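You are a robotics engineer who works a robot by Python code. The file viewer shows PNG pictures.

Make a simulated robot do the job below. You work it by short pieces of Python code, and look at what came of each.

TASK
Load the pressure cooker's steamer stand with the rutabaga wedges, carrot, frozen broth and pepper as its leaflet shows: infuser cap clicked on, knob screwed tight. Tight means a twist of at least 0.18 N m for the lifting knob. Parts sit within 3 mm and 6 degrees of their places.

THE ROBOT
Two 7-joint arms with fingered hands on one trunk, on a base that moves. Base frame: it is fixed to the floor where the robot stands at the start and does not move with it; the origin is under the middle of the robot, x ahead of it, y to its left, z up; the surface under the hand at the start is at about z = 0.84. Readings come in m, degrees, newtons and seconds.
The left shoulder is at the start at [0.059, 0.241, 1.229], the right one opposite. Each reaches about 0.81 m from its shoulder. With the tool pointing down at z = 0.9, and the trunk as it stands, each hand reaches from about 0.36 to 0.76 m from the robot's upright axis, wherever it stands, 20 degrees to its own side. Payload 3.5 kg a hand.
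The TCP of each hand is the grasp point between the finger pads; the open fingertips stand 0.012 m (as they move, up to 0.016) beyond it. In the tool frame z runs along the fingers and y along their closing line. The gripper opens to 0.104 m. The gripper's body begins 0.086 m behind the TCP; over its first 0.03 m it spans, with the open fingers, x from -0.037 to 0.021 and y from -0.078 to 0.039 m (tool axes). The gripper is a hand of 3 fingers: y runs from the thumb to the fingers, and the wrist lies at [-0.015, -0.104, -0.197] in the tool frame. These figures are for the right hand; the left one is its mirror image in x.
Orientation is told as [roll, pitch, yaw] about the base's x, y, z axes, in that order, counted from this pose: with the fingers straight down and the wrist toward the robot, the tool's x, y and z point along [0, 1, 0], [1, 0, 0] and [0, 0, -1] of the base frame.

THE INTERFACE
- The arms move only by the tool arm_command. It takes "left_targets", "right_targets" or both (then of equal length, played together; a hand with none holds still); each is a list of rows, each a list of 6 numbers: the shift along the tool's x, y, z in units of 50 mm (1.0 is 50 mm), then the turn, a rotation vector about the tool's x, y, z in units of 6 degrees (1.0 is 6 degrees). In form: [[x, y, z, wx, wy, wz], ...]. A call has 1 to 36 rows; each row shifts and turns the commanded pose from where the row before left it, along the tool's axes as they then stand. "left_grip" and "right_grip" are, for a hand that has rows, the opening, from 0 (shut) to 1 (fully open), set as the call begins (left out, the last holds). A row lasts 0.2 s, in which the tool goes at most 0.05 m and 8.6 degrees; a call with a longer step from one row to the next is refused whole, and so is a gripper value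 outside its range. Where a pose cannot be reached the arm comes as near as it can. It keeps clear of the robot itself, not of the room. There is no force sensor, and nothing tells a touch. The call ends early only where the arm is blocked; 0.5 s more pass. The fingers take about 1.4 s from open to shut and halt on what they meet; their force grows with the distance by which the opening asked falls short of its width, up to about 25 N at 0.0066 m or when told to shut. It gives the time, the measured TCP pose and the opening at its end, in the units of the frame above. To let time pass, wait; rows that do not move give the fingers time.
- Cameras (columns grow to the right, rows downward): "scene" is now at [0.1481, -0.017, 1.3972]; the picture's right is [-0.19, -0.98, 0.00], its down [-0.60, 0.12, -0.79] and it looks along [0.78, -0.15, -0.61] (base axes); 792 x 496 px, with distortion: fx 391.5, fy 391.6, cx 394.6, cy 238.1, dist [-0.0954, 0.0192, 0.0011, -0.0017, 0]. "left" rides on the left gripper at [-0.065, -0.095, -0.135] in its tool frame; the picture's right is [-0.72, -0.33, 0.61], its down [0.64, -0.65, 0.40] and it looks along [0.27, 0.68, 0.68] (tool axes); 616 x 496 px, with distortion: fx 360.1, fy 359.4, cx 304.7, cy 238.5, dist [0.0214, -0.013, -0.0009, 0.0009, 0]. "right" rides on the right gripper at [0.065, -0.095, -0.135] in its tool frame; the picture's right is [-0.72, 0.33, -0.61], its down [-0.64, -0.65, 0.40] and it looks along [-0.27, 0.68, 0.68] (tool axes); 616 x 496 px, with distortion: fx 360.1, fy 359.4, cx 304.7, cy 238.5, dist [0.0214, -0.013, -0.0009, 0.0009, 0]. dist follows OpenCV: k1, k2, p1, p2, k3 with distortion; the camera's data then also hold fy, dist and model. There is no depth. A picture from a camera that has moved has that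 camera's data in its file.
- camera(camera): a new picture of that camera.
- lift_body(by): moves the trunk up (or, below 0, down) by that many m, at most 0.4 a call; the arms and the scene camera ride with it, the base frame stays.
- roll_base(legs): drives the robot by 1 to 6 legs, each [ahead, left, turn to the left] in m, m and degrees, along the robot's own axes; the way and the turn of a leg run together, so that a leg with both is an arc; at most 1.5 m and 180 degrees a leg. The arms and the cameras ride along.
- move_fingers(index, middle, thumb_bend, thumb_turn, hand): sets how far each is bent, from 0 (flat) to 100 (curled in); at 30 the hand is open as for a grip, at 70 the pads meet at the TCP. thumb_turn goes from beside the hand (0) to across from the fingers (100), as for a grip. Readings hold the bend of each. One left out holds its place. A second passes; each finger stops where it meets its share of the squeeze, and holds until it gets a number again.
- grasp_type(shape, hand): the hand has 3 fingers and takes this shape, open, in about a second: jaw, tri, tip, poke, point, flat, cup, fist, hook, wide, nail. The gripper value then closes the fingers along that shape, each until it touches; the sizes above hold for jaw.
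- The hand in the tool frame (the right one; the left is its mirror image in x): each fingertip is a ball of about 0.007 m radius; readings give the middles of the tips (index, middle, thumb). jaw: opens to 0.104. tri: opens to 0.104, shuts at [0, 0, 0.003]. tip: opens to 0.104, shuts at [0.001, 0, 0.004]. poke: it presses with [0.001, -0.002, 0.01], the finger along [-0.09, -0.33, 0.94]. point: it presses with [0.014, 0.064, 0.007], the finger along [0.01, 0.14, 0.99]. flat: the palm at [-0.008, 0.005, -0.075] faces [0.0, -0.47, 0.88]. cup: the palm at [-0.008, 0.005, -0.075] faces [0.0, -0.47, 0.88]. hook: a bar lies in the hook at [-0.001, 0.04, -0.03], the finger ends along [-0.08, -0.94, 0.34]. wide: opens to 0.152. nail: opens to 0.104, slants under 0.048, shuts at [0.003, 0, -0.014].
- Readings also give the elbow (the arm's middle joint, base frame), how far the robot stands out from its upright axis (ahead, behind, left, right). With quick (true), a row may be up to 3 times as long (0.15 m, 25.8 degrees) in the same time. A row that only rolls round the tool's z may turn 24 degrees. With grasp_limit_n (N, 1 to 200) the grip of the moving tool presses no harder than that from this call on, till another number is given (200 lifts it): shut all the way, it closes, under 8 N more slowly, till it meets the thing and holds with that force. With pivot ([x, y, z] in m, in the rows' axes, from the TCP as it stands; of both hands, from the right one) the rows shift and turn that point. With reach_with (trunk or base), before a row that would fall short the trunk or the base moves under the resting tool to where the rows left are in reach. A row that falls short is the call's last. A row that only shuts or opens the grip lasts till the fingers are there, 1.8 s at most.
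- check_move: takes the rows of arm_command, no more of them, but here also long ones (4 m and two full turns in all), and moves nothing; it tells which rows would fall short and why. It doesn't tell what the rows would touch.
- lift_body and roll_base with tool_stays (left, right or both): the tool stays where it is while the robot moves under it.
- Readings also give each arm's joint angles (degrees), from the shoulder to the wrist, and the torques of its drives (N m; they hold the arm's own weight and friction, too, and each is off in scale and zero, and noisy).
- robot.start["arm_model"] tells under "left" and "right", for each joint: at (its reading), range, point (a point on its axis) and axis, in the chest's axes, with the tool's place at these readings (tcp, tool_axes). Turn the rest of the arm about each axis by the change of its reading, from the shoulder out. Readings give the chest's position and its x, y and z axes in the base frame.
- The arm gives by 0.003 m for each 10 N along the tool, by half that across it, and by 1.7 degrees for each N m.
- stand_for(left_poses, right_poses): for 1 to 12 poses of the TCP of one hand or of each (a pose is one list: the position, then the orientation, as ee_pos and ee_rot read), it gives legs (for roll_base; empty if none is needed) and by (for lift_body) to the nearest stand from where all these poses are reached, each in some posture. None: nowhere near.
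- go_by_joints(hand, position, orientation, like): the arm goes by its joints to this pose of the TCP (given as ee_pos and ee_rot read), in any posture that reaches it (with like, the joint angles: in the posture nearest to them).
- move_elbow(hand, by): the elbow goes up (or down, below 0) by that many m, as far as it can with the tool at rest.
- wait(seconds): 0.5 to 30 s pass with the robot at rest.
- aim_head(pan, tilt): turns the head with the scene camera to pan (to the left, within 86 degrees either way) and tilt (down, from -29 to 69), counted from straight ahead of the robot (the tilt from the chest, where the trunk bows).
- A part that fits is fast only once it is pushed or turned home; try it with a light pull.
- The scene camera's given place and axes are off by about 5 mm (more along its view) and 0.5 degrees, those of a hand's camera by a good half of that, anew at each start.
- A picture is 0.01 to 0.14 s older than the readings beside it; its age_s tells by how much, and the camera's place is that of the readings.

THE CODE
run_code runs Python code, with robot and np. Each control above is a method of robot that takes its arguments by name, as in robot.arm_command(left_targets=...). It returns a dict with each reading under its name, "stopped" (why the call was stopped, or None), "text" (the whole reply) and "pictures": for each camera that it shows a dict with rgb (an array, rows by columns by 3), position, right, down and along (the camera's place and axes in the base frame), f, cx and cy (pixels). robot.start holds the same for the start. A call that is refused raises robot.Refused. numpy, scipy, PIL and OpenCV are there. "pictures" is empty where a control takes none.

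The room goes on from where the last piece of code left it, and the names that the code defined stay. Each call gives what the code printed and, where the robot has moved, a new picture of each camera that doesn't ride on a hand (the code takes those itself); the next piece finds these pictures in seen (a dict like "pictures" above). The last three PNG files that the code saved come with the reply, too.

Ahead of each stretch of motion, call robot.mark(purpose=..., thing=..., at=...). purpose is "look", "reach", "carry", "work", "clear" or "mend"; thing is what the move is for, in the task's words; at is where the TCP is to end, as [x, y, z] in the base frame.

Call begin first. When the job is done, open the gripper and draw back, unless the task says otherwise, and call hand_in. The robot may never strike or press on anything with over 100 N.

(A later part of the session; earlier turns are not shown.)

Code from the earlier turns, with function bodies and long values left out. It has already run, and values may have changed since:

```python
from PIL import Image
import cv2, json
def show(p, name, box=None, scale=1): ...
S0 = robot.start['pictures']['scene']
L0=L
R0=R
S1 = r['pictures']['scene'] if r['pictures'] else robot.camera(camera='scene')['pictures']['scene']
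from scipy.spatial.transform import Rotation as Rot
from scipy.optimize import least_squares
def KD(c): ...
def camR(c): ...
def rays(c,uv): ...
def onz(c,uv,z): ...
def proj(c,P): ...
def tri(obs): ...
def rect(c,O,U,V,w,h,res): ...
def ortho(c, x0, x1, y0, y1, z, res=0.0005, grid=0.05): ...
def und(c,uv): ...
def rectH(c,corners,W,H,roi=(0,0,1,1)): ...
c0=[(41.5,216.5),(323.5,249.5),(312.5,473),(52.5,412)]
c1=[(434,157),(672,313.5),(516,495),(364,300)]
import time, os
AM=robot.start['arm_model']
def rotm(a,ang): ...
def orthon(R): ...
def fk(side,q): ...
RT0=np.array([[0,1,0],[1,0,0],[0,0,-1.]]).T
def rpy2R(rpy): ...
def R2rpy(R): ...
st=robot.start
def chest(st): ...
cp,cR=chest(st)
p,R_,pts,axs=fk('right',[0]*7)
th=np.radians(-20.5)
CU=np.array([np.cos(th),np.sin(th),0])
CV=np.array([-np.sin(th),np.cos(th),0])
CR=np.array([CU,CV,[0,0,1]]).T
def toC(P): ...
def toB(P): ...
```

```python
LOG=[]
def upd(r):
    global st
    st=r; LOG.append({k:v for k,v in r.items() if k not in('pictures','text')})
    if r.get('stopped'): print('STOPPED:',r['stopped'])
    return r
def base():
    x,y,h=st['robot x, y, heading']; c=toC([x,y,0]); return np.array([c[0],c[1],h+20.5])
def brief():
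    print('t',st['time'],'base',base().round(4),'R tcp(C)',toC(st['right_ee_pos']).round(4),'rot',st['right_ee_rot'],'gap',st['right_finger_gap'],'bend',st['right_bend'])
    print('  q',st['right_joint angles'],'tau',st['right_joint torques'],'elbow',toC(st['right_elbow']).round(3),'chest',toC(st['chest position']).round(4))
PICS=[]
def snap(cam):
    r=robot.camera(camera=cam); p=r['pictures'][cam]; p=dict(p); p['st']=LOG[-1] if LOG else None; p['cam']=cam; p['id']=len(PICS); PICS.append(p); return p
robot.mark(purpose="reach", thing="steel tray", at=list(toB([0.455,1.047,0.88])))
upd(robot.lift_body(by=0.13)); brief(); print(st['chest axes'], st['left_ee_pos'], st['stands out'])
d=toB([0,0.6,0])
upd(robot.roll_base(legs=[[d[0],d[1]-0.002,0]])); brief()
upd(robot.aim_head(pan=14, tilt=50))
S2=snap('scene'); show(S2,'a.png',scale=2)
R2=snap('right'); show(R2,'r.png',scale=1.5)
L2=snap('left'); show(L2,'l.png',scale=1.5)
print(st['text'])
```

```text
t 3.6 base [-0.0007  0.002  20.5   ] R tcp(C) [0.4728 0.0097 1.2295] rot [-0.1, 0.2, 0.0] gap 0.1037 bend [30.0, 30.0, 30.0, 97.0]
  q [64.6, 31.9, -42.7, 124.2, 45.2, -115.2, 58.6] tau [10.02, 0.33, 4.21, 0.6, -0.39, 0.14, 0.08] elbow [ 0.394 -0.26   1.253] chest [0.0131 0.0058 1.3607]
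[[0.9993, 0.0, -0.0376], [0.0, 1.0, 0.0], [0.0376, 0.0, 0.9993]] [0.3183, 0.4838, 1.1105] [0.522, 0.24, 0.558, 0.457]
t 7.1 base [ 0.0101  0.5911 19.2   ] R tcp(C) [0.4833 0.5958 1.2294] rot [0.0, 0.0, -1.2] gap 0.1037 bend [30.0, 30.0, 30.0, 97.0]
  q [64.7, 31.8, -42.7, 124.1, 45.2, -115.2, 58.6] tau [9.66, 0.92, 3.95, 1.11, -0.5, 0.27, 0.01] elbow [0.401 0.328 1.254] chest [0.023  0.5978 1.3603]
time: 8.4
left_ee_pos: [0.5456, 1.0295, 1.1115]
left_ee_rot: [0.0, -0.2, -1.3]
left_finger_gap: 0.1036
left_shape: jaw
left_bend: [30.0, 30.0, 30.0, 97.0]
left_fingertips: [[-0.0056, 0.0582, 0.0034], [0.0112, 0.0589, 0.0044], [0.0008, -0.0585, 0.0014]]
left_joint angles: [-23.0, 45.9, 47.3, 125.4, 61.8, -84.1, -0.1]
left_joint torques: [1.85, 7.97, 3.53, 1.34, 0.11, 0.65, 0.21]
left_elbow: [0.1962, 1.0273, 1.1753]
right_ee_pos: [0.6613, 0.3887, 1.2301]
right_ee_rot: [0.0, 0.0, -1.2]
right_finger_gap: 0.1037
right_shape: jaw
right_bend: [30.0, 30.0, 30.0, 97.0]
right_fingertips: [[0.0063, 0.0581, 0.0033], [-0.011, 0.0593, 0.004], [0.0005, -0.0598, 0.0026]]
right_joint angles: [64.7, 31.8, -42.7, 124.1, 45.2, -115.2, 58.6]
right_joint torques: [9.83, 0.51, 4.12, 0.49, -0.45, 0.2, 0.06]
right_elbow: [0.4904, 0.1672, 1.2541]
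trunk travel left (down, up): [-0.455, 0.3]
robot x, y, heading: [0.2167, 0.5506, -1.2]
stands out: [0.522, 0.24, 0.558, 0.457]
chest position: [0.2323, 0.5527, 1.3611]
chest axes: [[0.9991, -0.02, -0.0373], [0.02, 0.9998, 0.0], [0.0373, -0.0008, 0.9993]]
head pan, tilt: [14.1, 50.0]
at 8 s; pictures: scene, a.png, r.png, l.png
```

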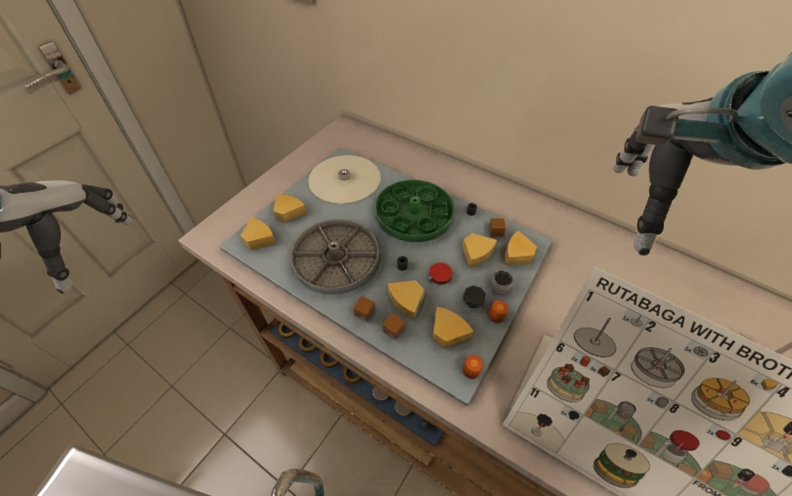

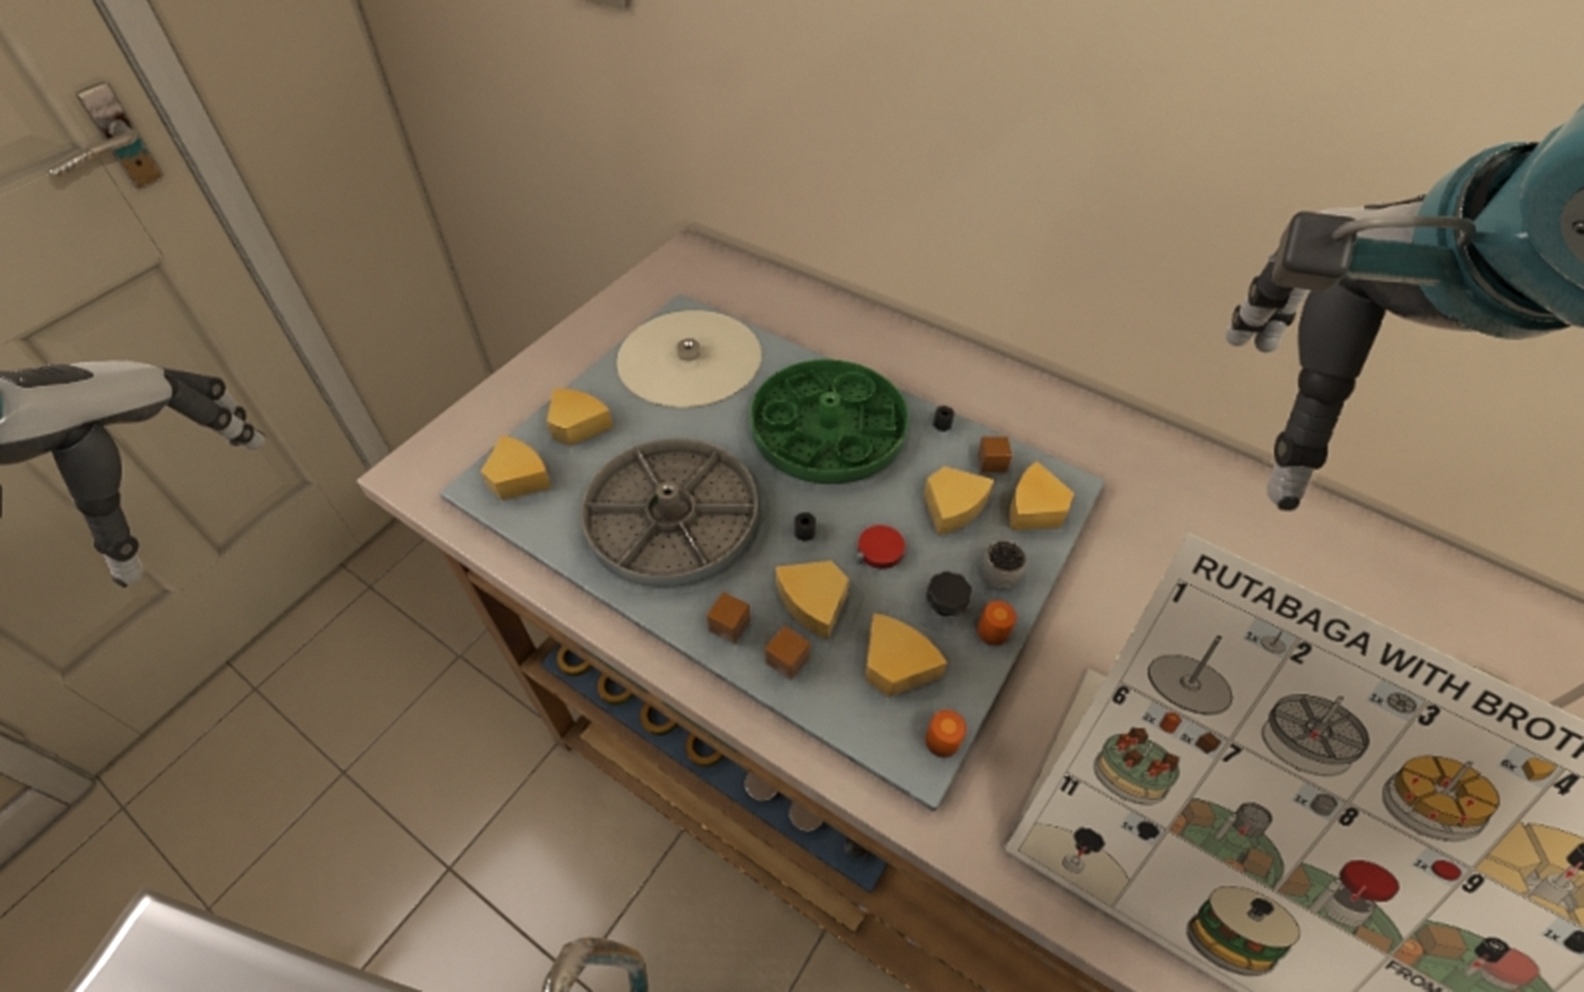

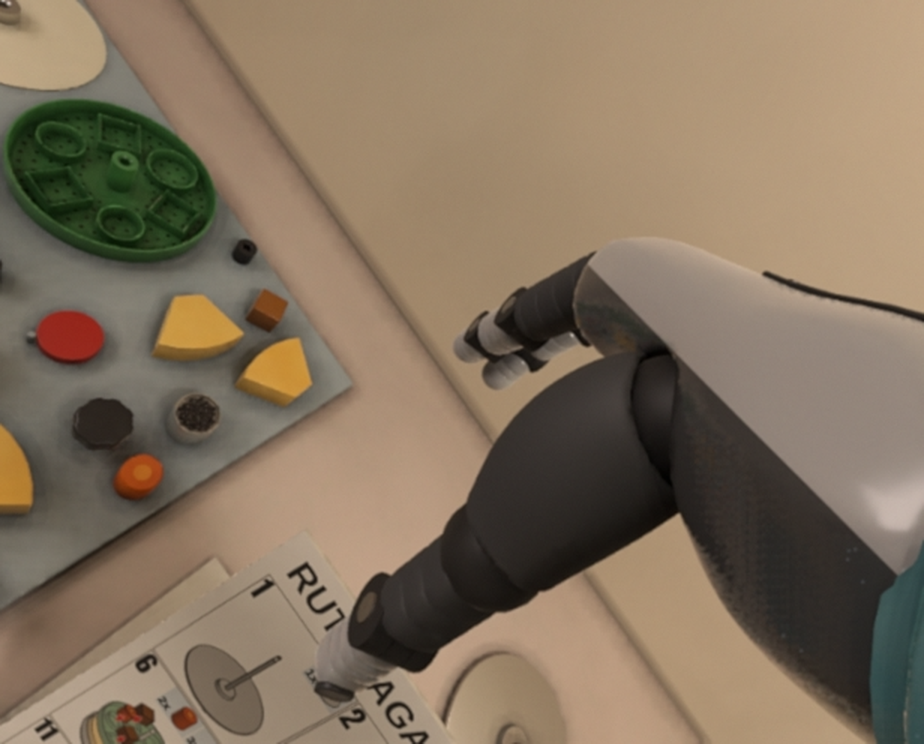

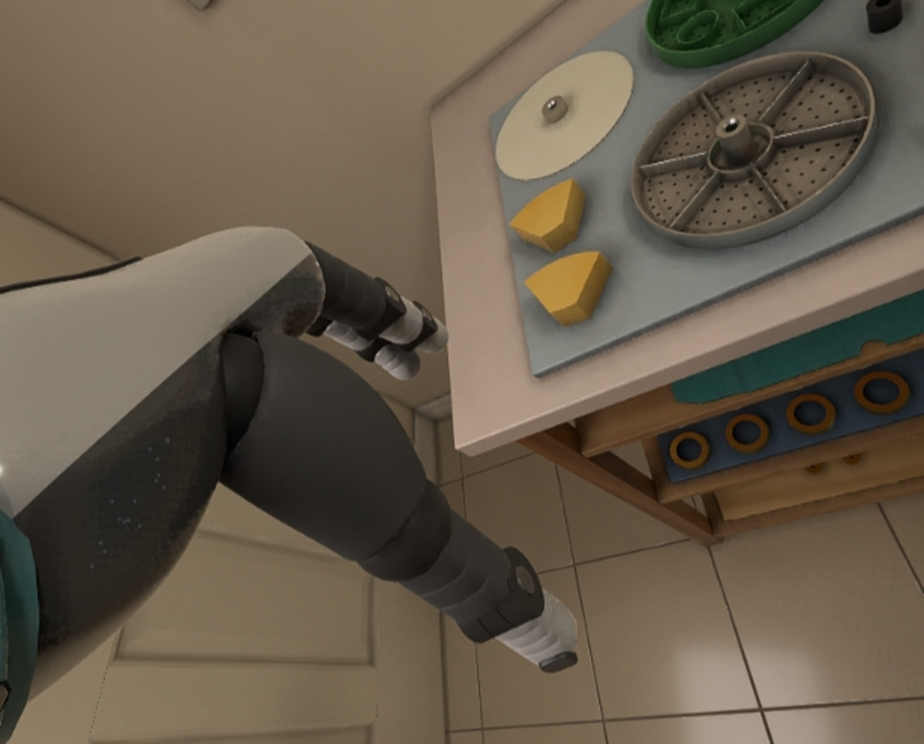

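```python
def snapn(cam,n=5):
    p=snap(cam); acc=p['rgb'].astype(np.float32)
    for i in range(n-1): acc+=robot.camera(camera=cam)['pictures'][cam]['rgb']
    p['rgb']=np.clip(acc/n+0.5,0,255).astype(np.uint8); return p
t0=time.time()
S2=snapn('scene',6); R2=snapn('right',6); L2=snapn('left',6); print(time.time()-t0)
def zoom(p,name,box,scale,step=20,gamma=1.0,marks=None,lines=None):
    rgb=p['rgb'] if isinstance(p,dict) else p
    x0,y0,x1,y1=[int(b) for b in box]
    M=np.float32([[scale,0,-(x0-0.5)*scale-0.5],[0,scale,-(y0-0.5)*scale-0.5]])
    im=cv2.warpAffine(rgb,M,(int((x1-x0)*scale),int((y1-y0)*scale)),flags=cv2.INTER_CUBIC)
    if gamma!=1: im=(255*(im/255.)**gamma).astype(np.uint8)
    im=np.ascontiguousarray(im)
    f=lambda q:((np.array(q,float)-[x0,y0]+0.5)*scale-0.5)
    if step:
        for x in range((x0//step+1)*step,x1,step):
            u=int(round(f([x,0])[0])); cv2.line(im,(u,0),(u,8),(0,255,255),1); cv2.putText(im,str(x),(u-12,20),0,0.4,(0,255,255),1)
        for y in range((y0//step+1)*step,y1,step):
            v=int(round(f([0,y])[1])); cv2.line(im,(0,v),(8,v),(0,255,255),1); cv2.putText(im,str(y),(10,v+4),0,0.4,(0,255,255),1)
    if marks is not None:
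        for m in marks:
            q=f(m); cv2.drawMarker(im,(int(round(q[0])),int(round(q[1]))),(255,0,255),cv2.MARKER_CROSS,9,1)
    if lines is not None:
        for i,l in enumerate(lines):
            col=(0,255,255)
            if isinstance(l,tuple): l,col=l
            q=np.clip(f(l),-1e5,1e5); cv2.polylines(im,[np.round(q*16).astype(np.int32)],False,col,1,cv2.LINE_AA,4)
    if name: Image.fromarray(im).save(name)
    return im
zoom(L2,'a.png',(320,10,616,230),5,gamma=0.8)
zoom(R2,'b.png',(0,50,240,350),5,gamma=0.8)
zoom(S2,'c.png',(215,140,560,410),4.5,gamma=0.8)
```

```text
11.747710704803467
at 8 s; pictures: a.png, b.png, c.png
```

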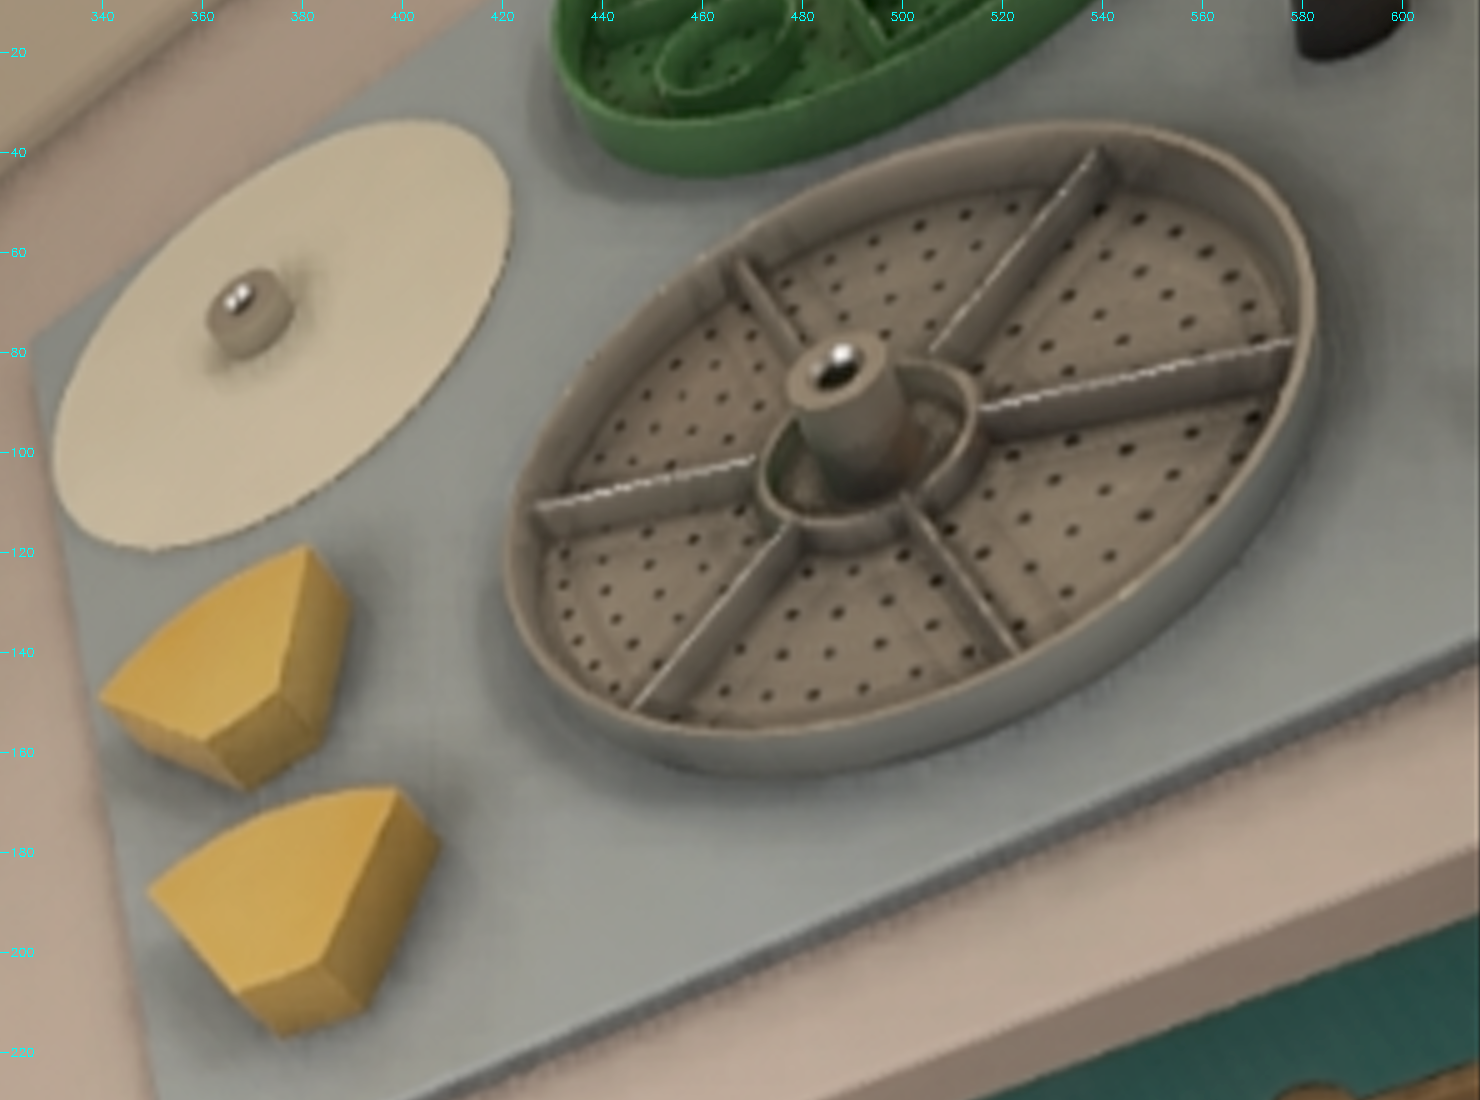

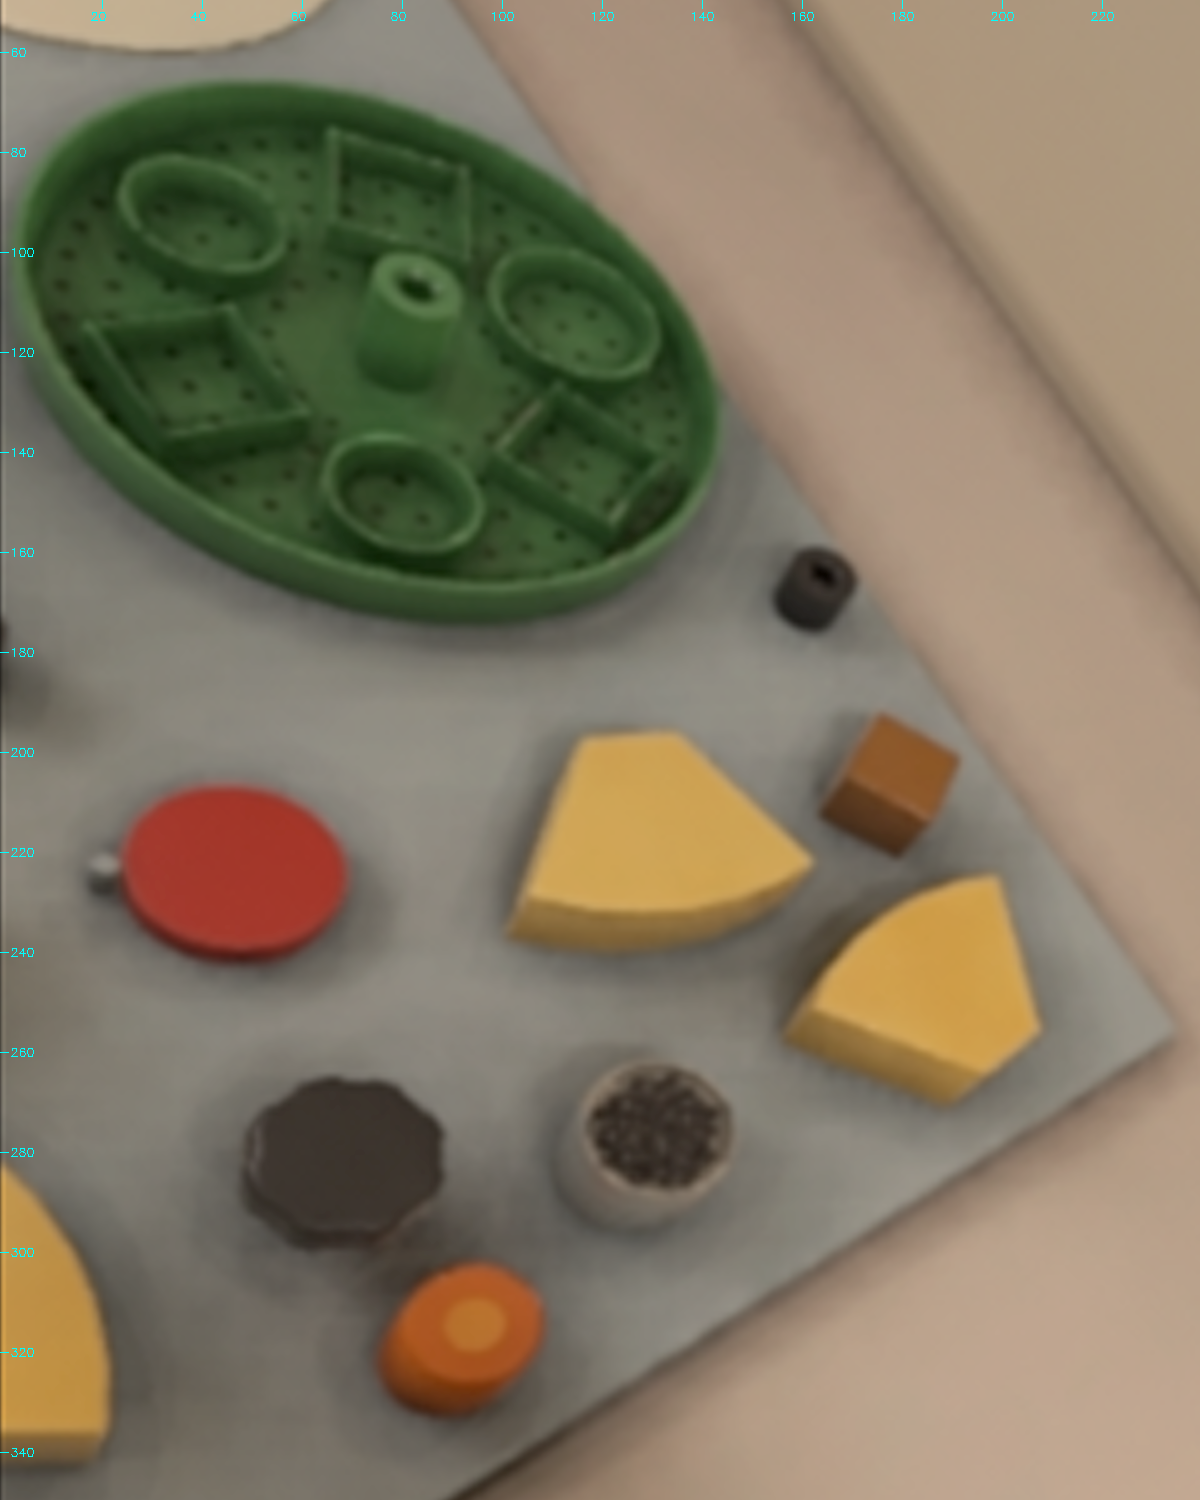

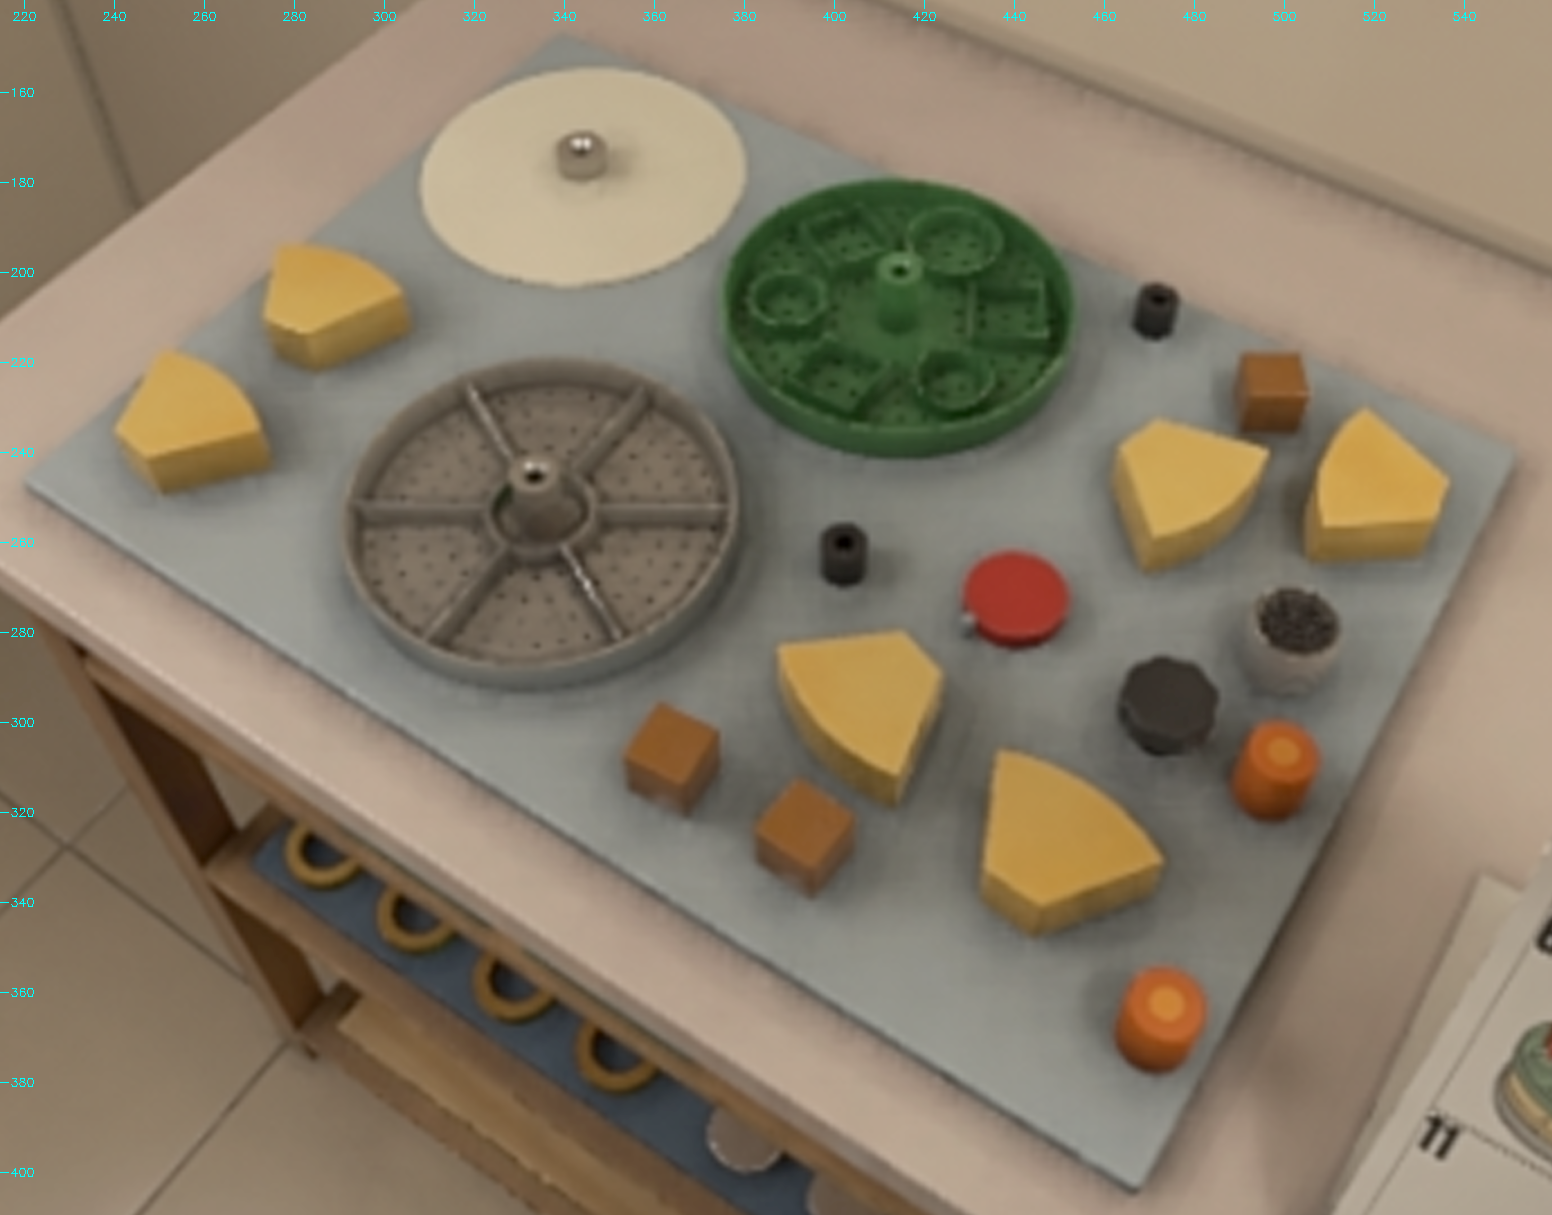

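```python
def uz(box,scale): return lambda U,V:(box[0]+(U+0.5)/scale-0.5, box[1]+(V+0.5)/scale-0.5)
for p,c in((S0,'scene'),(S1,'scene'),(R0,'right'),(L0,'left')): p['cam']=c
OBS=[]  # (pic,name,uv)
def add(p,f,d):
    for k,v in d.items(): OBS.append((p,k,np.array(f(*v))))
add(L2,uz((320,10),5),dict(Aol=(146,890),Aor=(397,788),Air=(324,962),Ail=(239,995),Aorb=(443,845),Airb=(367,1012),Bol=(98,697),Bor=(306,545),Bir=(279,692),Bil=(206,741),Borb=(353,600),Birb=(321,746),shub=(837,370),lhub=(243,298),
    sd1=(537,507),sd2=(634,708),sd4=(1293,341),sd5=(1100,148),sd6=(738,258)))
add(S2,uz((215,140),4.5),dict(Aol=(163,351),Aor=(262,427),Air=(150,460),Ail=(115,430),Aorb=(272,466),Airb=(162,494),Bol=(280,245),Bor=(404,291),Bir=(305,333),Bil=(263,316),Borb=(412,328),Birb=(314,370),
    shub=(534,475),ghub=(899,270),lhub=(581,145),Ci1=(1118,453),Ci2=(1157,419),Co2=(1269,452),Co1=(1153,537),Co1b=(1147,573),Do1=(1366,408),Do2=(1316,528),Di1=(1448,483),Di2=(1430,522),Do2b=(1305,562),Di2b=(1420,559),
    sp1=(843,541),sp2=(1157,299),cap=(1016,594),car1=(1283,752),car2=(1165,1003),inf=(1298,623),knob=(1169,697),m1=(25,485),m3=(1515,456),m4=(1136,1188),
    sd1=(468,383),sd2=(355,506),sd4=(622,640),sd5=(727,509),sd6=(645,386),c3a=(1242,353),c3b=(1300,353),c3c=(1308,396),c3d=(1244,396),
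    Eo1=(777,647),Ei1=(905,632),Ei2=(944,673),Eo2=(895,775),Fo1=(997,749),Fo2=(1162,858),Fi2=(1033,905),Fi1=(981,874)))
add(R2,uz((0,50),5),dict(ghub=(416,287),sp2=(823,574),Ci1=(581,739),Ci2=(679,733),Co2=(814,860),Co1=(527,896),Co1b=(507,938),Do1=(998,876),Do2=(815,1008),Di1=(1042,1027),Di2=(983,1075),Do2b=(783,1040),Di2b=(948,1106),
    cap=(235,868),car1=(474,1324),inf=(658,1128),knob=(348,1157),m3=(1177,1030),c3a=(881,713),c3b=(960,759),c3c=(927,820),c3d=(846,777),Fo2=(103,1434)))
add(S1,uz((250,125),7),dict(Aol=(283,197),Aor=(325,265),Air=(205,261),Ail=(185,243),Bol=(455,151),Bor=(540,203),Bir=(418,214),Bil=(388,200),shub=(535,338),ghub=(1060,282),lhub=(825,155),sp1=(817,484),cap=(978,586),car2=(803,873),m1=(92,293),m4=(690,1073),
    Eo1=(665,525),Ei1=(803,545),Ei2=(817,585),Eo2=(695,642),Fo1=(820,656),Fo2=(918,780),Fi2=(742,776),Fi1=(719,737)))
I=lambda u,v:(u,v); H=lambda u,v:((u+.5)/1.5-.5,(v+.5)/1.5-.5); H2=lambda u,v:((u+.5)/2-.5,(v+.5)/2-.5)
add(S0,I,dict(lTR=(323.5,249.5),lBL=(52.5,412),lTL=(41.5,216.5),lBR=(312.5,473),foot=(349.5,354.5),rod=(318.7,229),m4=(20,404)))
add(S1,I,dict(lTR=(672,313.5),lBL=(364,300),lTL=(434,157),lBR=(516,495),foot=(608.5,422.5),rod=(654,281)))
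add(R0,H,dict(lTR=(205,45),foot=(148,337),rod=(317,76)))
add(L0,H,dict(lBL=(524,248),m4=(458,290)))
add(S2,H2,dict(lTL=(1189,535),lBL=(1005,851)))
add(R2,H,dict(lTL=(305,532)))
add(L2,H,dict(m1=(534,374)))
CAL={'scene':np.zeros(6),'left':np.zeros(6),'right':np.zeros(6)}
def corr(p,cal=None):
    if p.get('corrected'): return p
    cal=CAL[p['cam']] if cal is None else cal
    R=camR(p).T; R2_=R@Rot.from_rotvec(cal[3:6]).as_matrix()
    q=dict(p); q['position']=np.array(p['position'])+R@cal[:3]; q['right'],q['down'],q['along']=R2_.T; q['corrected']=True; return q
def BA(OBS,verbose=True):
    names=sorted({k for _,k,_ in OBS if sum(1 for o in OBS if o[1]==k)>1}); ob=[o for o in OBS if o[1] in names]
    X0=np.array([tri([(corr(p),uv) for p,k,uv in ob if k==n])[0] for n in names]); cams=['scene','left','right']
    pics={id(p):p for p,_,_ in ob}
    grp={i:([names.index(k) for p,k,uv in ob if id(p)==i],np.array([uv for p,k,uv in ob if id(p)==i])) for i in pics}
    def res(x):
        X=x[18:].reshape(-1,3); r=[]
        for i,p in pics.items():
            j=cams.index(p['cam']); r.append(((proj(corr(p,x[6*j:6*j+6]),X[grp[i][0]])-grp[i][1])/0.4).ravel())
        for j,sg in enumerate((1,0.6,0.6)):
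            r.append(x[6*j:6*j+3]/(0.004*sg)); r.append(x[6*j+3:6*j+6]/(0.007*sg))
        return np.concatenate(r)
    s=least_squares(res,np.r_[CAL['scene'],CAL['left'],CAL['right'],X0.ravel()],loss='soft_l1',x_scale=1e-3)
    for j,c in enumerate(cams): CAL[c]=s.x[6*j:6*j+6]; print(c,(CAL[c][:3]*1000).round(1),np.degrees(CAL[c][3:]).round(2))
    X=dict(zip(names,s.x[18:].reshape(-1,3)))
    for n in names:
        e=[np.linalg.norm(proj(corr(p),X[n])-uv).round(1) for p,k,uv in ob if k==n]
        if verbose: print(n,toC(X[n]),e)
    return X
X=BA(OBS)
```

```text
scene [ 1.6 -0.7  9.4] [ 0.2   0.3  -0.03]
left [ 2.7  1.9 -8.3] [-0.23  0.09  0.05]
right [ 2.4  0.1 -1.4] [0.41 0.04 0.43]
Ail [0.3758 1.2099 0.8841] [np.float64(0.1), np.float64(0.3), np.float64(0.5)]
Air [0.3743 1.1851 0.8826] [np.float64(0.0), np.float64(0.5), np.float64(0.8)]
Airb [0.3727 1.1858 0.8569] [np.float64(0.0), np.float64(0.1)]
Aol [0.4265 1.2311 0.8838] [np.float64(0.3), np.float64(0.8), np.float64(0.2)]
Aor [0.4168 1.154  0.8833] [np.float64(0.1), np.float64(0.2), np.float64(0.6)]
Aorb [0.4137 1.1532 0.8573] [np.float64(0.1), np.float64(0.2)]
Bil [0.4669 1.2026 0.8859] [np.float64(0.1), np.float64(0.4), np.float64(0.9)]
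Bir [0.4706 1.178  0.8851] [np.float64(0.1), np.float64(0.2), np.float64(0.1)]
Birb [0.4696 1.1785 0.8585] [np.float64(0.2), np.float64(0.4)]
Bol [0.511  1.2351 0.8842] [np.float64(0.2), np.float64(0.4), np.float64(0.1)]
Bor [0.5201 1.1585 0.8849] [np.float64(0.2), np.float64(0.4), np.float64(0.2)]
Borb [0.5189 1.1571 0.8582] [np.float64(0.2), np.float64(0.3)]
Ci1 [0.6281 0.8162 0.878 ] [np.float64(0.7), np.float64(0.4)]
Ci2 [0.653  0.8079 0.881 ] [np.float64(0.2), np.float64(0.1)]
Co1 [0.5871 0.7783 0.8836] [np.float64(0.1), np.float64(0.1)]
Co1b [0.5871 0.7773 0.858 ] [np.float64(0.1), np.float64(0.1)]
Co2 [0.6637 0.756  0.882 ] [np.float64(0.4), np.float64(0.3)]
Di1 [0.6998 0.6789 0.8742] [np.float64(0.4), np.float64(0.4)]
Di2 [0.6746 0.6765 0.8716] [np.float64(0.3), np.float64(0.3)]
Di2b [0.6708 0.6751 0.8502] [np.float64(0.4), np.float64(0.3)]
Do1 [0.7136 0.7273 0.8829] [np.float64(0.1), np.float64(0.1)]
Do2 [0.6438 0.7196 0.8689] [np.float64(0.6), np.float64(0.4)]
Do2b [0.6406 0.719  0.8478] [np.float64(0.3), np.float64(0.2)]
Ei1 [0.482  0.8434 0.8863] [np.float64(0.0), np.float64(0.0)]
Ei2 [0.4745 0.8197 0.8848] [np.float64(0.1), np.float64(0.1)]
Eo1 [0.4479 0.8852 0.8836] [np.float64(0.1), np.float64(0.1)]
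Eo2 [0.4234 0.8121 0.8831] [np.float64(0.1), np.float64(0.2)]
Fi1 [0.4064 0.7623 0.8801] [np.float64(0.3), np.float64(0.5)]
Fi2 [0.4045 0.739  0.881 ] [np.float64(0.2), np.float64(0.3)]
Fo1 [0.4563 0.784  0.8822] [np.float64(0.0), np.float64(0.0)]
Fo2 [0.4479 0.7047 0.8837] [np.float64(0.7), np.float64(0.4), np.float64(0.1)]
c3a [0.715  0.7919 0.881 ] [np.float64(0.1), np.float64(0.1)]
c3b [0.7268 0.767  0.885 ] [np.float64(0.2), np.float64(0.1)]
c3c [0.7026 0.7529 0.8853] [np.float64(0.1), np.float64(0.1)]
c3d [0.6976 0.7805 0.8708] [np.float64(0.7), np.float64(0.4)]
cap [0.54   0.8197 0.8631] [np.float64(0.2), np.float64(0.1), np.float64(0.2)]
car1 [0.5157 0.6853 0.8866] [np.float64(0.1), np.float64(0.1)]
car2 [0.394  0.6786 0.887 ] [np.float64(0.2), np.float64(0.2)]
foot [0.5326 0.1731 0.8412] [np.float64(1.9), np.float64(1.1), np.float64(0.2)]
ghub [0.6596 0.954  0.8952] [np.float64(0.4), np.float64(0.2), np.float64(0.5)]
inf [0.5775 0.7058 0.8871] [np.float64(0.4), np.float64(0.2)]
knob [0.5162 0.7357 0.8829] [np.float64(0.3), np.float64(0.2)]
lBL [0.3435 0.5936 0.8453] [np.float64(0.1), np.float64(2.6), np.float64(0.3), np.float64(0.1)]
lBR [0.3524 0.1815 0.8161] [np.float64(0.9), np.float64(0.7)]
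lTL [0.4927 0.5918 1.1052] [np.float64(0.3), np.float64(0.3), np.float64(0.3), np.float64(0.2)]
lTR [0.493  0.174  1.1019] [np.float64(1.0), np.float64(0.8), np.float64(0.0)]
lhub [0.6626 1.1589 0.8757] [np.float64(0.1), np.float64(0.5), np.float64(0.2)]
m1 [0.3429 1.252  0.8525] [np.float64(0.9), np.float64(1.0), np.float64(0.7)]
m3 [0.7702 0.6574 0.8372] [np.float64(0.3), np.float64(0.2)]
m4 [0.3433 0.6587 0.8438] [np.float64(0.9), np.float64(0.9), np.float64(0.4), np.float64(2.1)]
rod [0.6532 0.2454 1.0102] [np.float64(0.8), np.float64(0.4), np.float64(0.1)]
sd1 [0.4961 1.0976 0.8731] [np.float64(0.2), np.float64(0.5)]
sd2 [0.4122 1.0941 0.8725] [np.float64(0.2), np.float64(0.6)]
sd4 [0.42   0.9469 0.8716] [np.float64(0.1), np.float64(0.3)]
sd5 [0.5051 0.9514 0.8717] [np.float64(0.2), np.float64(0.6)]
sd6 [0.5442 1.0272 0.8709] [np.float64(0.0), np.float64(0.1)]
shub [0.4587 1.0229 0.8951] [np.float64(0.1), np.float64(0.5), np.float64(0.2)]
sp1 [0.5153 0.8954 0.8751] [np.float64(0.0), np.float64(0.0)]
sp2 [0.735  0.8462 0.8714] [np.float64(0.0), np.float64(0.0)]
at 8 s; pictures: none, as the robot has not moved
```

```python
QR=np.array(AM['right']['range'])
_p,_R,_pts,_ax=fk('right',[0]*7)
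WT=_R.T@(_pts[5]-_p); print('wrist in tool',WT)
RZ=_R.copy()
SH=np.array([0.02,-0.2405,0.])
def RC(psi,lean=0,pitch=0):   # tool rotation in counter frame
    return Rot.from_euler('xyz',[lean,pitch,psi],degrees=True).as_matrix()@RT0
def chestC(b,z=1.361,pit=2.15,off=0.0147):
    R=rotm([0,0,1],np.radians(b[2])); return np.array([b[0],b[1],0])+R@np.array([off,0,z]), R@rotm([0,1,0],np.radians(pit))
def ik_all(p,R,b,sw=np.arange(-10,121,10),**kw):
    cp,cR=chestC(b,**kw); pl=cR.T@(p-cp); Rl=cR.T@R
    W=pl+Rl@WT; d=W-SH; D=np.linalg.norm(d)
    e0=np.array([0.0287,0,-0.3017]); f0=np.array([-0.0287,0,-0.2784]); l1=np.linalg.norm(e0); l2=np.linalg.norm(f0)
    if D>l1+l2-0.004: return []
    q4=np.arccos((D*D-l1*l1-l2*l2)/(2*l1*l2))+np.arctan2(0.0287,0.3017)+np.arctan2(0.0287,0.2784)
    R4=rotm([0,-1,0],q4); w0=e0+R4@f0; n=d/D
    dn=np.array([0,0,-1.]); dn=dn-n*(dn@n); dn/=np.linalg.norm(dn); out=np.cross(dn,n)
    if out@np.array([n[1],-n[0],0])<0: out=-out
    a0=w0/D; b0=e0-a0*(e0@a0); b0/=np.linalg.norm(b0); F0=np.array([a0,b0,np.cross(a0,b0)]).T
    sol=[]
    for s in sw:
        e=np.cos(np.radians(s))*dn+np.sin(np.radians(s))*out
        R3=np.array([n,e,np.cross(n,e)]).T@F0.T
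        q1,q2,q3=-Rot.from_matrix(R3).as_euler('YXZ',degrees=True)*np.array([1,1,1])
        Rw=(R3@R4).T@Rl@RZ.T
        a,bb,c=Rot.from_matrix(Rw).as_euler('ZYZ',degrees=True)
        for q5,q6,q7 in((-a,-bb,-c),(-(a+180),bb,-(c+180))):
            q=np.array([q1,q2,q3,np.degrees(q4),(q5+180)%360-180,q6,(q7+180)%360-180])
            m=np.minimum(q-QR[:,0],QR[:,1]-q).min()
            if m>0: sol.append(dict(s=s,q=q,m=m,D=D,elb=cp+cR@(SH+R3@e0),wr=cp+cR@W,sh=cp+cR@SH))
    return sol
def tcpC(s=None):
    s=s or st; return toC(s['right_ee_pos']), CR.T@rpy2R(s['right_ee_rot'])
p,R_=tcpC()
for s in ik_all(p,R_,base(),sw=np.arange(40,100,5)): print(s['s'],s['q'].round(1),s['elb'].round(3))
# collision model
HS=[((-0.015,-0.104,-0.197),0.065),((-0.015,-0.071,-0.153),0.045),((-0.012,-0.04,-0.115),0.04),((-0.005,0,-0.09),0.03),((0.068,-0.102,-0.142),0.028),((0.04,-0.10,-0.165),0.03),((0,-0.045,-0.06),0.02),((0,0.04,-0.04),0.025)]
LA=np.array([0.343,0.174,0.842]); LU=np.array([0.15,0,0.263]); LH=np.linalg.norm(LU); LU=LU/LH
def dleaf(P):
    P=np.atleast_2d(P)-LA; a=np.clip(P@LU,0,LH); b=np.clip(P[:,1],0,0.42)
    return np.linalg.norm(P-a[:,None]*LU-b[:,None]*np.array([0,1,0]),axis=1)
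def clear(p,R,s=None):
    P=np.array([p+R@np.array(c) for c,r in HS]); r=np.array([r for c,r in HS])
    if s is not None:
        t=np.linspace(0,1,7)[:,None]
        P=np.r_[P,s['wr']*(1-t)+s['elb']*t,s['elb']*(1-t)+s['sh']*t]; r=np.r_[r,[0.055]*6,[0.07]*8]
    return (dleaf(P)-r).min().round(3),(0.905-P[:,0]-r).min().round(3)
ROD=np.array([0.653,0.245,0.])
for b in([0.01,0.05,60],[0.01,-0.1,60],[0.01,-0.1,80],[0.1,-0.25,70]):
  for psi in(15,30,45,60,75):
    R_=RC(psi,30); out=[]
    for z in(0.887,1.07):
        p=ROD+[0,0,z]; sol=ik_all(p,R_,b,sw=[40,60,80])
        out.append([(s['s'],int(s['m']),)+tuple(float(x) for x in clear(p,R_,s)) for s in sol if s['q'][5]<0]+[round(sol[0]['D'],2) if sol else None])
    print(b,psi,out)
```

```text
wrist in tool [-0.0151 -0.1045 -0.1972]
55 [  65.9   32.2  -44.5  123.9   45.9 -114.3   60. ] [0.404 0.322 1.261]
55 [  65.9   32.2  -44.5  123.9 -134.1  114.3 -120. ] [0.404 0.322 1.261]
60 [  69.6   35.1  -49.2  123.9   49.2 -110.9   63.3] [0.407 0.311 1.278]
60 [  69.6   35.1  -49.2  123.9 -130.8  110.9 -116.7] [0.407 0.311 1.278]
65 [  73.7   37.7  -54.3  123.9   52.3 -107.4   66.3] [0.409 0.3   1.296]
65 [  73.7   37.7  -54.3  123.9 -127.7  107.4 -113.7] [0.409 0.3   1.296]
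70 [  78.3   40.   -59.8  123.9   55.1 -103.7   69.1] [0.41  0.291 1.315]
70 [  78.3   40.   -59.8  123.9 -124.9  103.7 -110.9] [0.41  0.291 1.315]
75 [ 83.3  42.  -65.7 123.9  57.7 -99.9  71.7] [0.41  0.283 1.335]
75 [  83.3   42.   -65.7  123.9 -122.3   99.9 -108.3] [0.41  0.283 1.335]
80 [ 88.7  43.5 -72.  123.9  60.1 -96.   74.1] [0.409 0.277 1.355]
80 [  88.7   43.5  -72.   123.9 -119.9   96.  -105.9] [0.409 0.277 1.355]
85 [ 94.5  44.6 -78.6 123.9  62.3 -92.   76.3] [0.407 0.272 1.375]
85 [  94.5   44.6  -78.6  123.9 -117.7   92.  -103.7] [0.407 0.272 1.375]
90 [100.4  45.2 -85.4 123.9  64.4 -88.   78.3] [0.404 0.269 1.396]
90 [ 100.4   45.2  -85.4  123.9 -115.6   88.  -101.7] [0.404 0.269 1.396]
95 [106.5  45.3 -92.4 123.9  66.3 -83.8  80.2] [0.4   0.267 1.417]
95 [ 106.5   45.3  -92.4  123.9 -113.7   83.8  -99.8] [0.4   0.267 1.417]
[0.01, 0.05, 60] 15 [[(40, 54, 0.057, 0.183), (60, 66, 0.057, 0.183), (80, 66, 0.057, 0.183), np.float64(0.49)], [(40, 38, 0.103, 0.183), (60, 38, 0.103, 0.183), (80, 38, 0.103, 0.183), np.float64(0.4)]]
[0.01, 0.05, 60] 30 [[(40, 56, 0.07, 0.182), (60, 66, 0.07, 0.182), (80, 66, 0.07, 0.182), np.float64(0.51)], [(40, 46, 0.117, 0.182), (60, 46, 0.117, 0.182), (80, 46, 0.117, 0.182), np.float64(0.43)]]
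[0.01, 0.05, 60] 45 [[(40, 53, 0.086, 0.182), (60, 53, 0.086, 0.182), (80, 53, 0.086, 0.182), np.float64(0.54)], [(40, 46, 0.128, 0.182), (60, 57, 0.128, 0.182), (80, 57, 0.128, 0.182), np.float64(0.46)]]
[0.01, 0.05, 60] 60 [[(40, 30, 0.101, 0.142), (60, 30, 0.108, 0.142), (80, 30, 0.108, 0.142), np.float64(0.57)], [(40, 40, 0.144, 0.142), (60, 52, 0.144, 0.142), (80, 53, 0.144, 0.142), np.float64(0.5)]]
[0.01, 0.05, 60] 75 [[None], [(40, 31, 0.158, 0.106), (60, 41, 0.158, 0.106), (80, 43, 0.158, 0.106), np.float64(0.54)]]
[0.01, -0.1, 60] 15 [[(40, 46, 0.057, 0.183), (60, 46, 0.057, 0.183), (80, 46, 0.057, 0.183), np.float64(0.55)], [(40, 50, 0.103, 0.183), (60, 57, 0.103, 0.183), (80, 61, 0.103, 0.183), np.float64(0.47)]]
[0.01, -0.1, 60] 30 [[(40, 33, 0.07, 0.182), (60, 33, 0.07, 0.182), (80, 33, 0.07, 0.182), np.float64(0.57)], [(40, 55, 0.117, 0.182), (60, 65, 0.117, 0.182), (80, 68, 0.117, 0.182), np.float64(0.49)]]
[0.01, -0.1, 60] 45 [[None], [(40, 55, 0.128, 0.182), (60, 61, 0.128, 0.182), (80, 61, 0.128, 0.182), np.float64(0.52)]]
[0.01, -0.1, 60] 60 [[None], [(40, 42, 0.144, 0.142), (60, 42, 0.144, 0.142), (80, 42, 0.144, 0.142), np.float64(0.56)]]
[0.01, -0.1, 60] 75 [[None], [None]]
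[0.01, -0.1, 80] 15 [[(40, 55, 0.057, 0.183), (60, 65, 0.057, 0.183), (80, 68, 0.057, 0.183), np.float64(0.5)], [(40, 43, 0.103, 0.183), (60, 43, 0.103, 0.183), (80, 43, 0.103, 0.183), np.float64(0.41)]]
[0.01, -0.1, 80] 30 [[(40, 58, 0.07, 0.182), (60, 62, 0.07, 0.182), (80, 62, 0.07, 0.182), np.float64(0.52)], [(40, 49, 0.117, 0.182), (60, 49, 0.117, 0.182), (80, 44, 0.117, 0.182), np.float64(0.44)]]
[0.01, -0.1, 80] 45 [[(40, 49, 0.086, 0.182), (60, 49, 0.086, 0.182), (80, 49, 0.086, 0.182), np.float64(0.55)], [(40, 49, 0.128, 0.182), (60, 59, 0.128, 0.182), (80, 50, 0.128, 0.182), np.float64(0.47)]]
[0.01, -0.1, 80] 60 [[None], [(40, 44, 0.144, 0.142), (60, 56, 0.144, 0.142), (80, 57, 0.144, 0.142), np.float64(0.51)]]
[0.01, -0.1, 80] 75 [[None], [(40, 36, 0.158, 0.106), (60, 46, 0.158, 0.106), (80, 43, 0.158, 0.106), np.float64(0.55)]]
[0.1, -0.25, 70] 15 [[(40, 34, 0.057, 0.183), (60, 34, 0.057, 0.183), (80, 34, 0.057, 0.183), np.float64(0.57)], [(40, 46, 0.103, 0.183), (60, 50, 0.103, 0.183), (80, 56, 0.103, 0.183), np.float64(0.49)]]
[0.1, -0.25, 70] 30 [[(40, 27, 0.07, 0.182), (60, 27, 0.07, 0.182), (80, 27, 0.07, 0.182), np.float64(0.58)], [(40, 54, 0.117, 0.182), (60, 61, 0.117, 0.182), (80, 69, 0.117, 0.182), np.float64(0.5)]]
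[0.1, -0.25, 70] 45 [[None], [(40, 56, 0.128, 0.182), (60, 62, 0.128, 0.182), (80, 62, 0.128, 0.182), np.float64(0.52)]]
[0.1, -0.25, 70] 60 [[None], [(40, 47, 0.144, 0.142), (60, 47, 0.144, 0.142), (80, 47, 0.144, 0.142), np.float64(0.55)]]
[0.1, -0.25, 70] 75 [[None], [None]]
at 8 s; pictures: none, as the robot has not moved
```

```python
robot.mark(purpose="look", thing="room between the base and the counter", at=st['right_ee_pos'])
upd(robot.aim_head(pan=-19, tilt=69))
S3=snapn('scene',2); zoom(S3,'a.png',(0,0,792,496),2,step=50,gamma=0.8)
```

```text
at 10 s; pictures: scene, a.png
```

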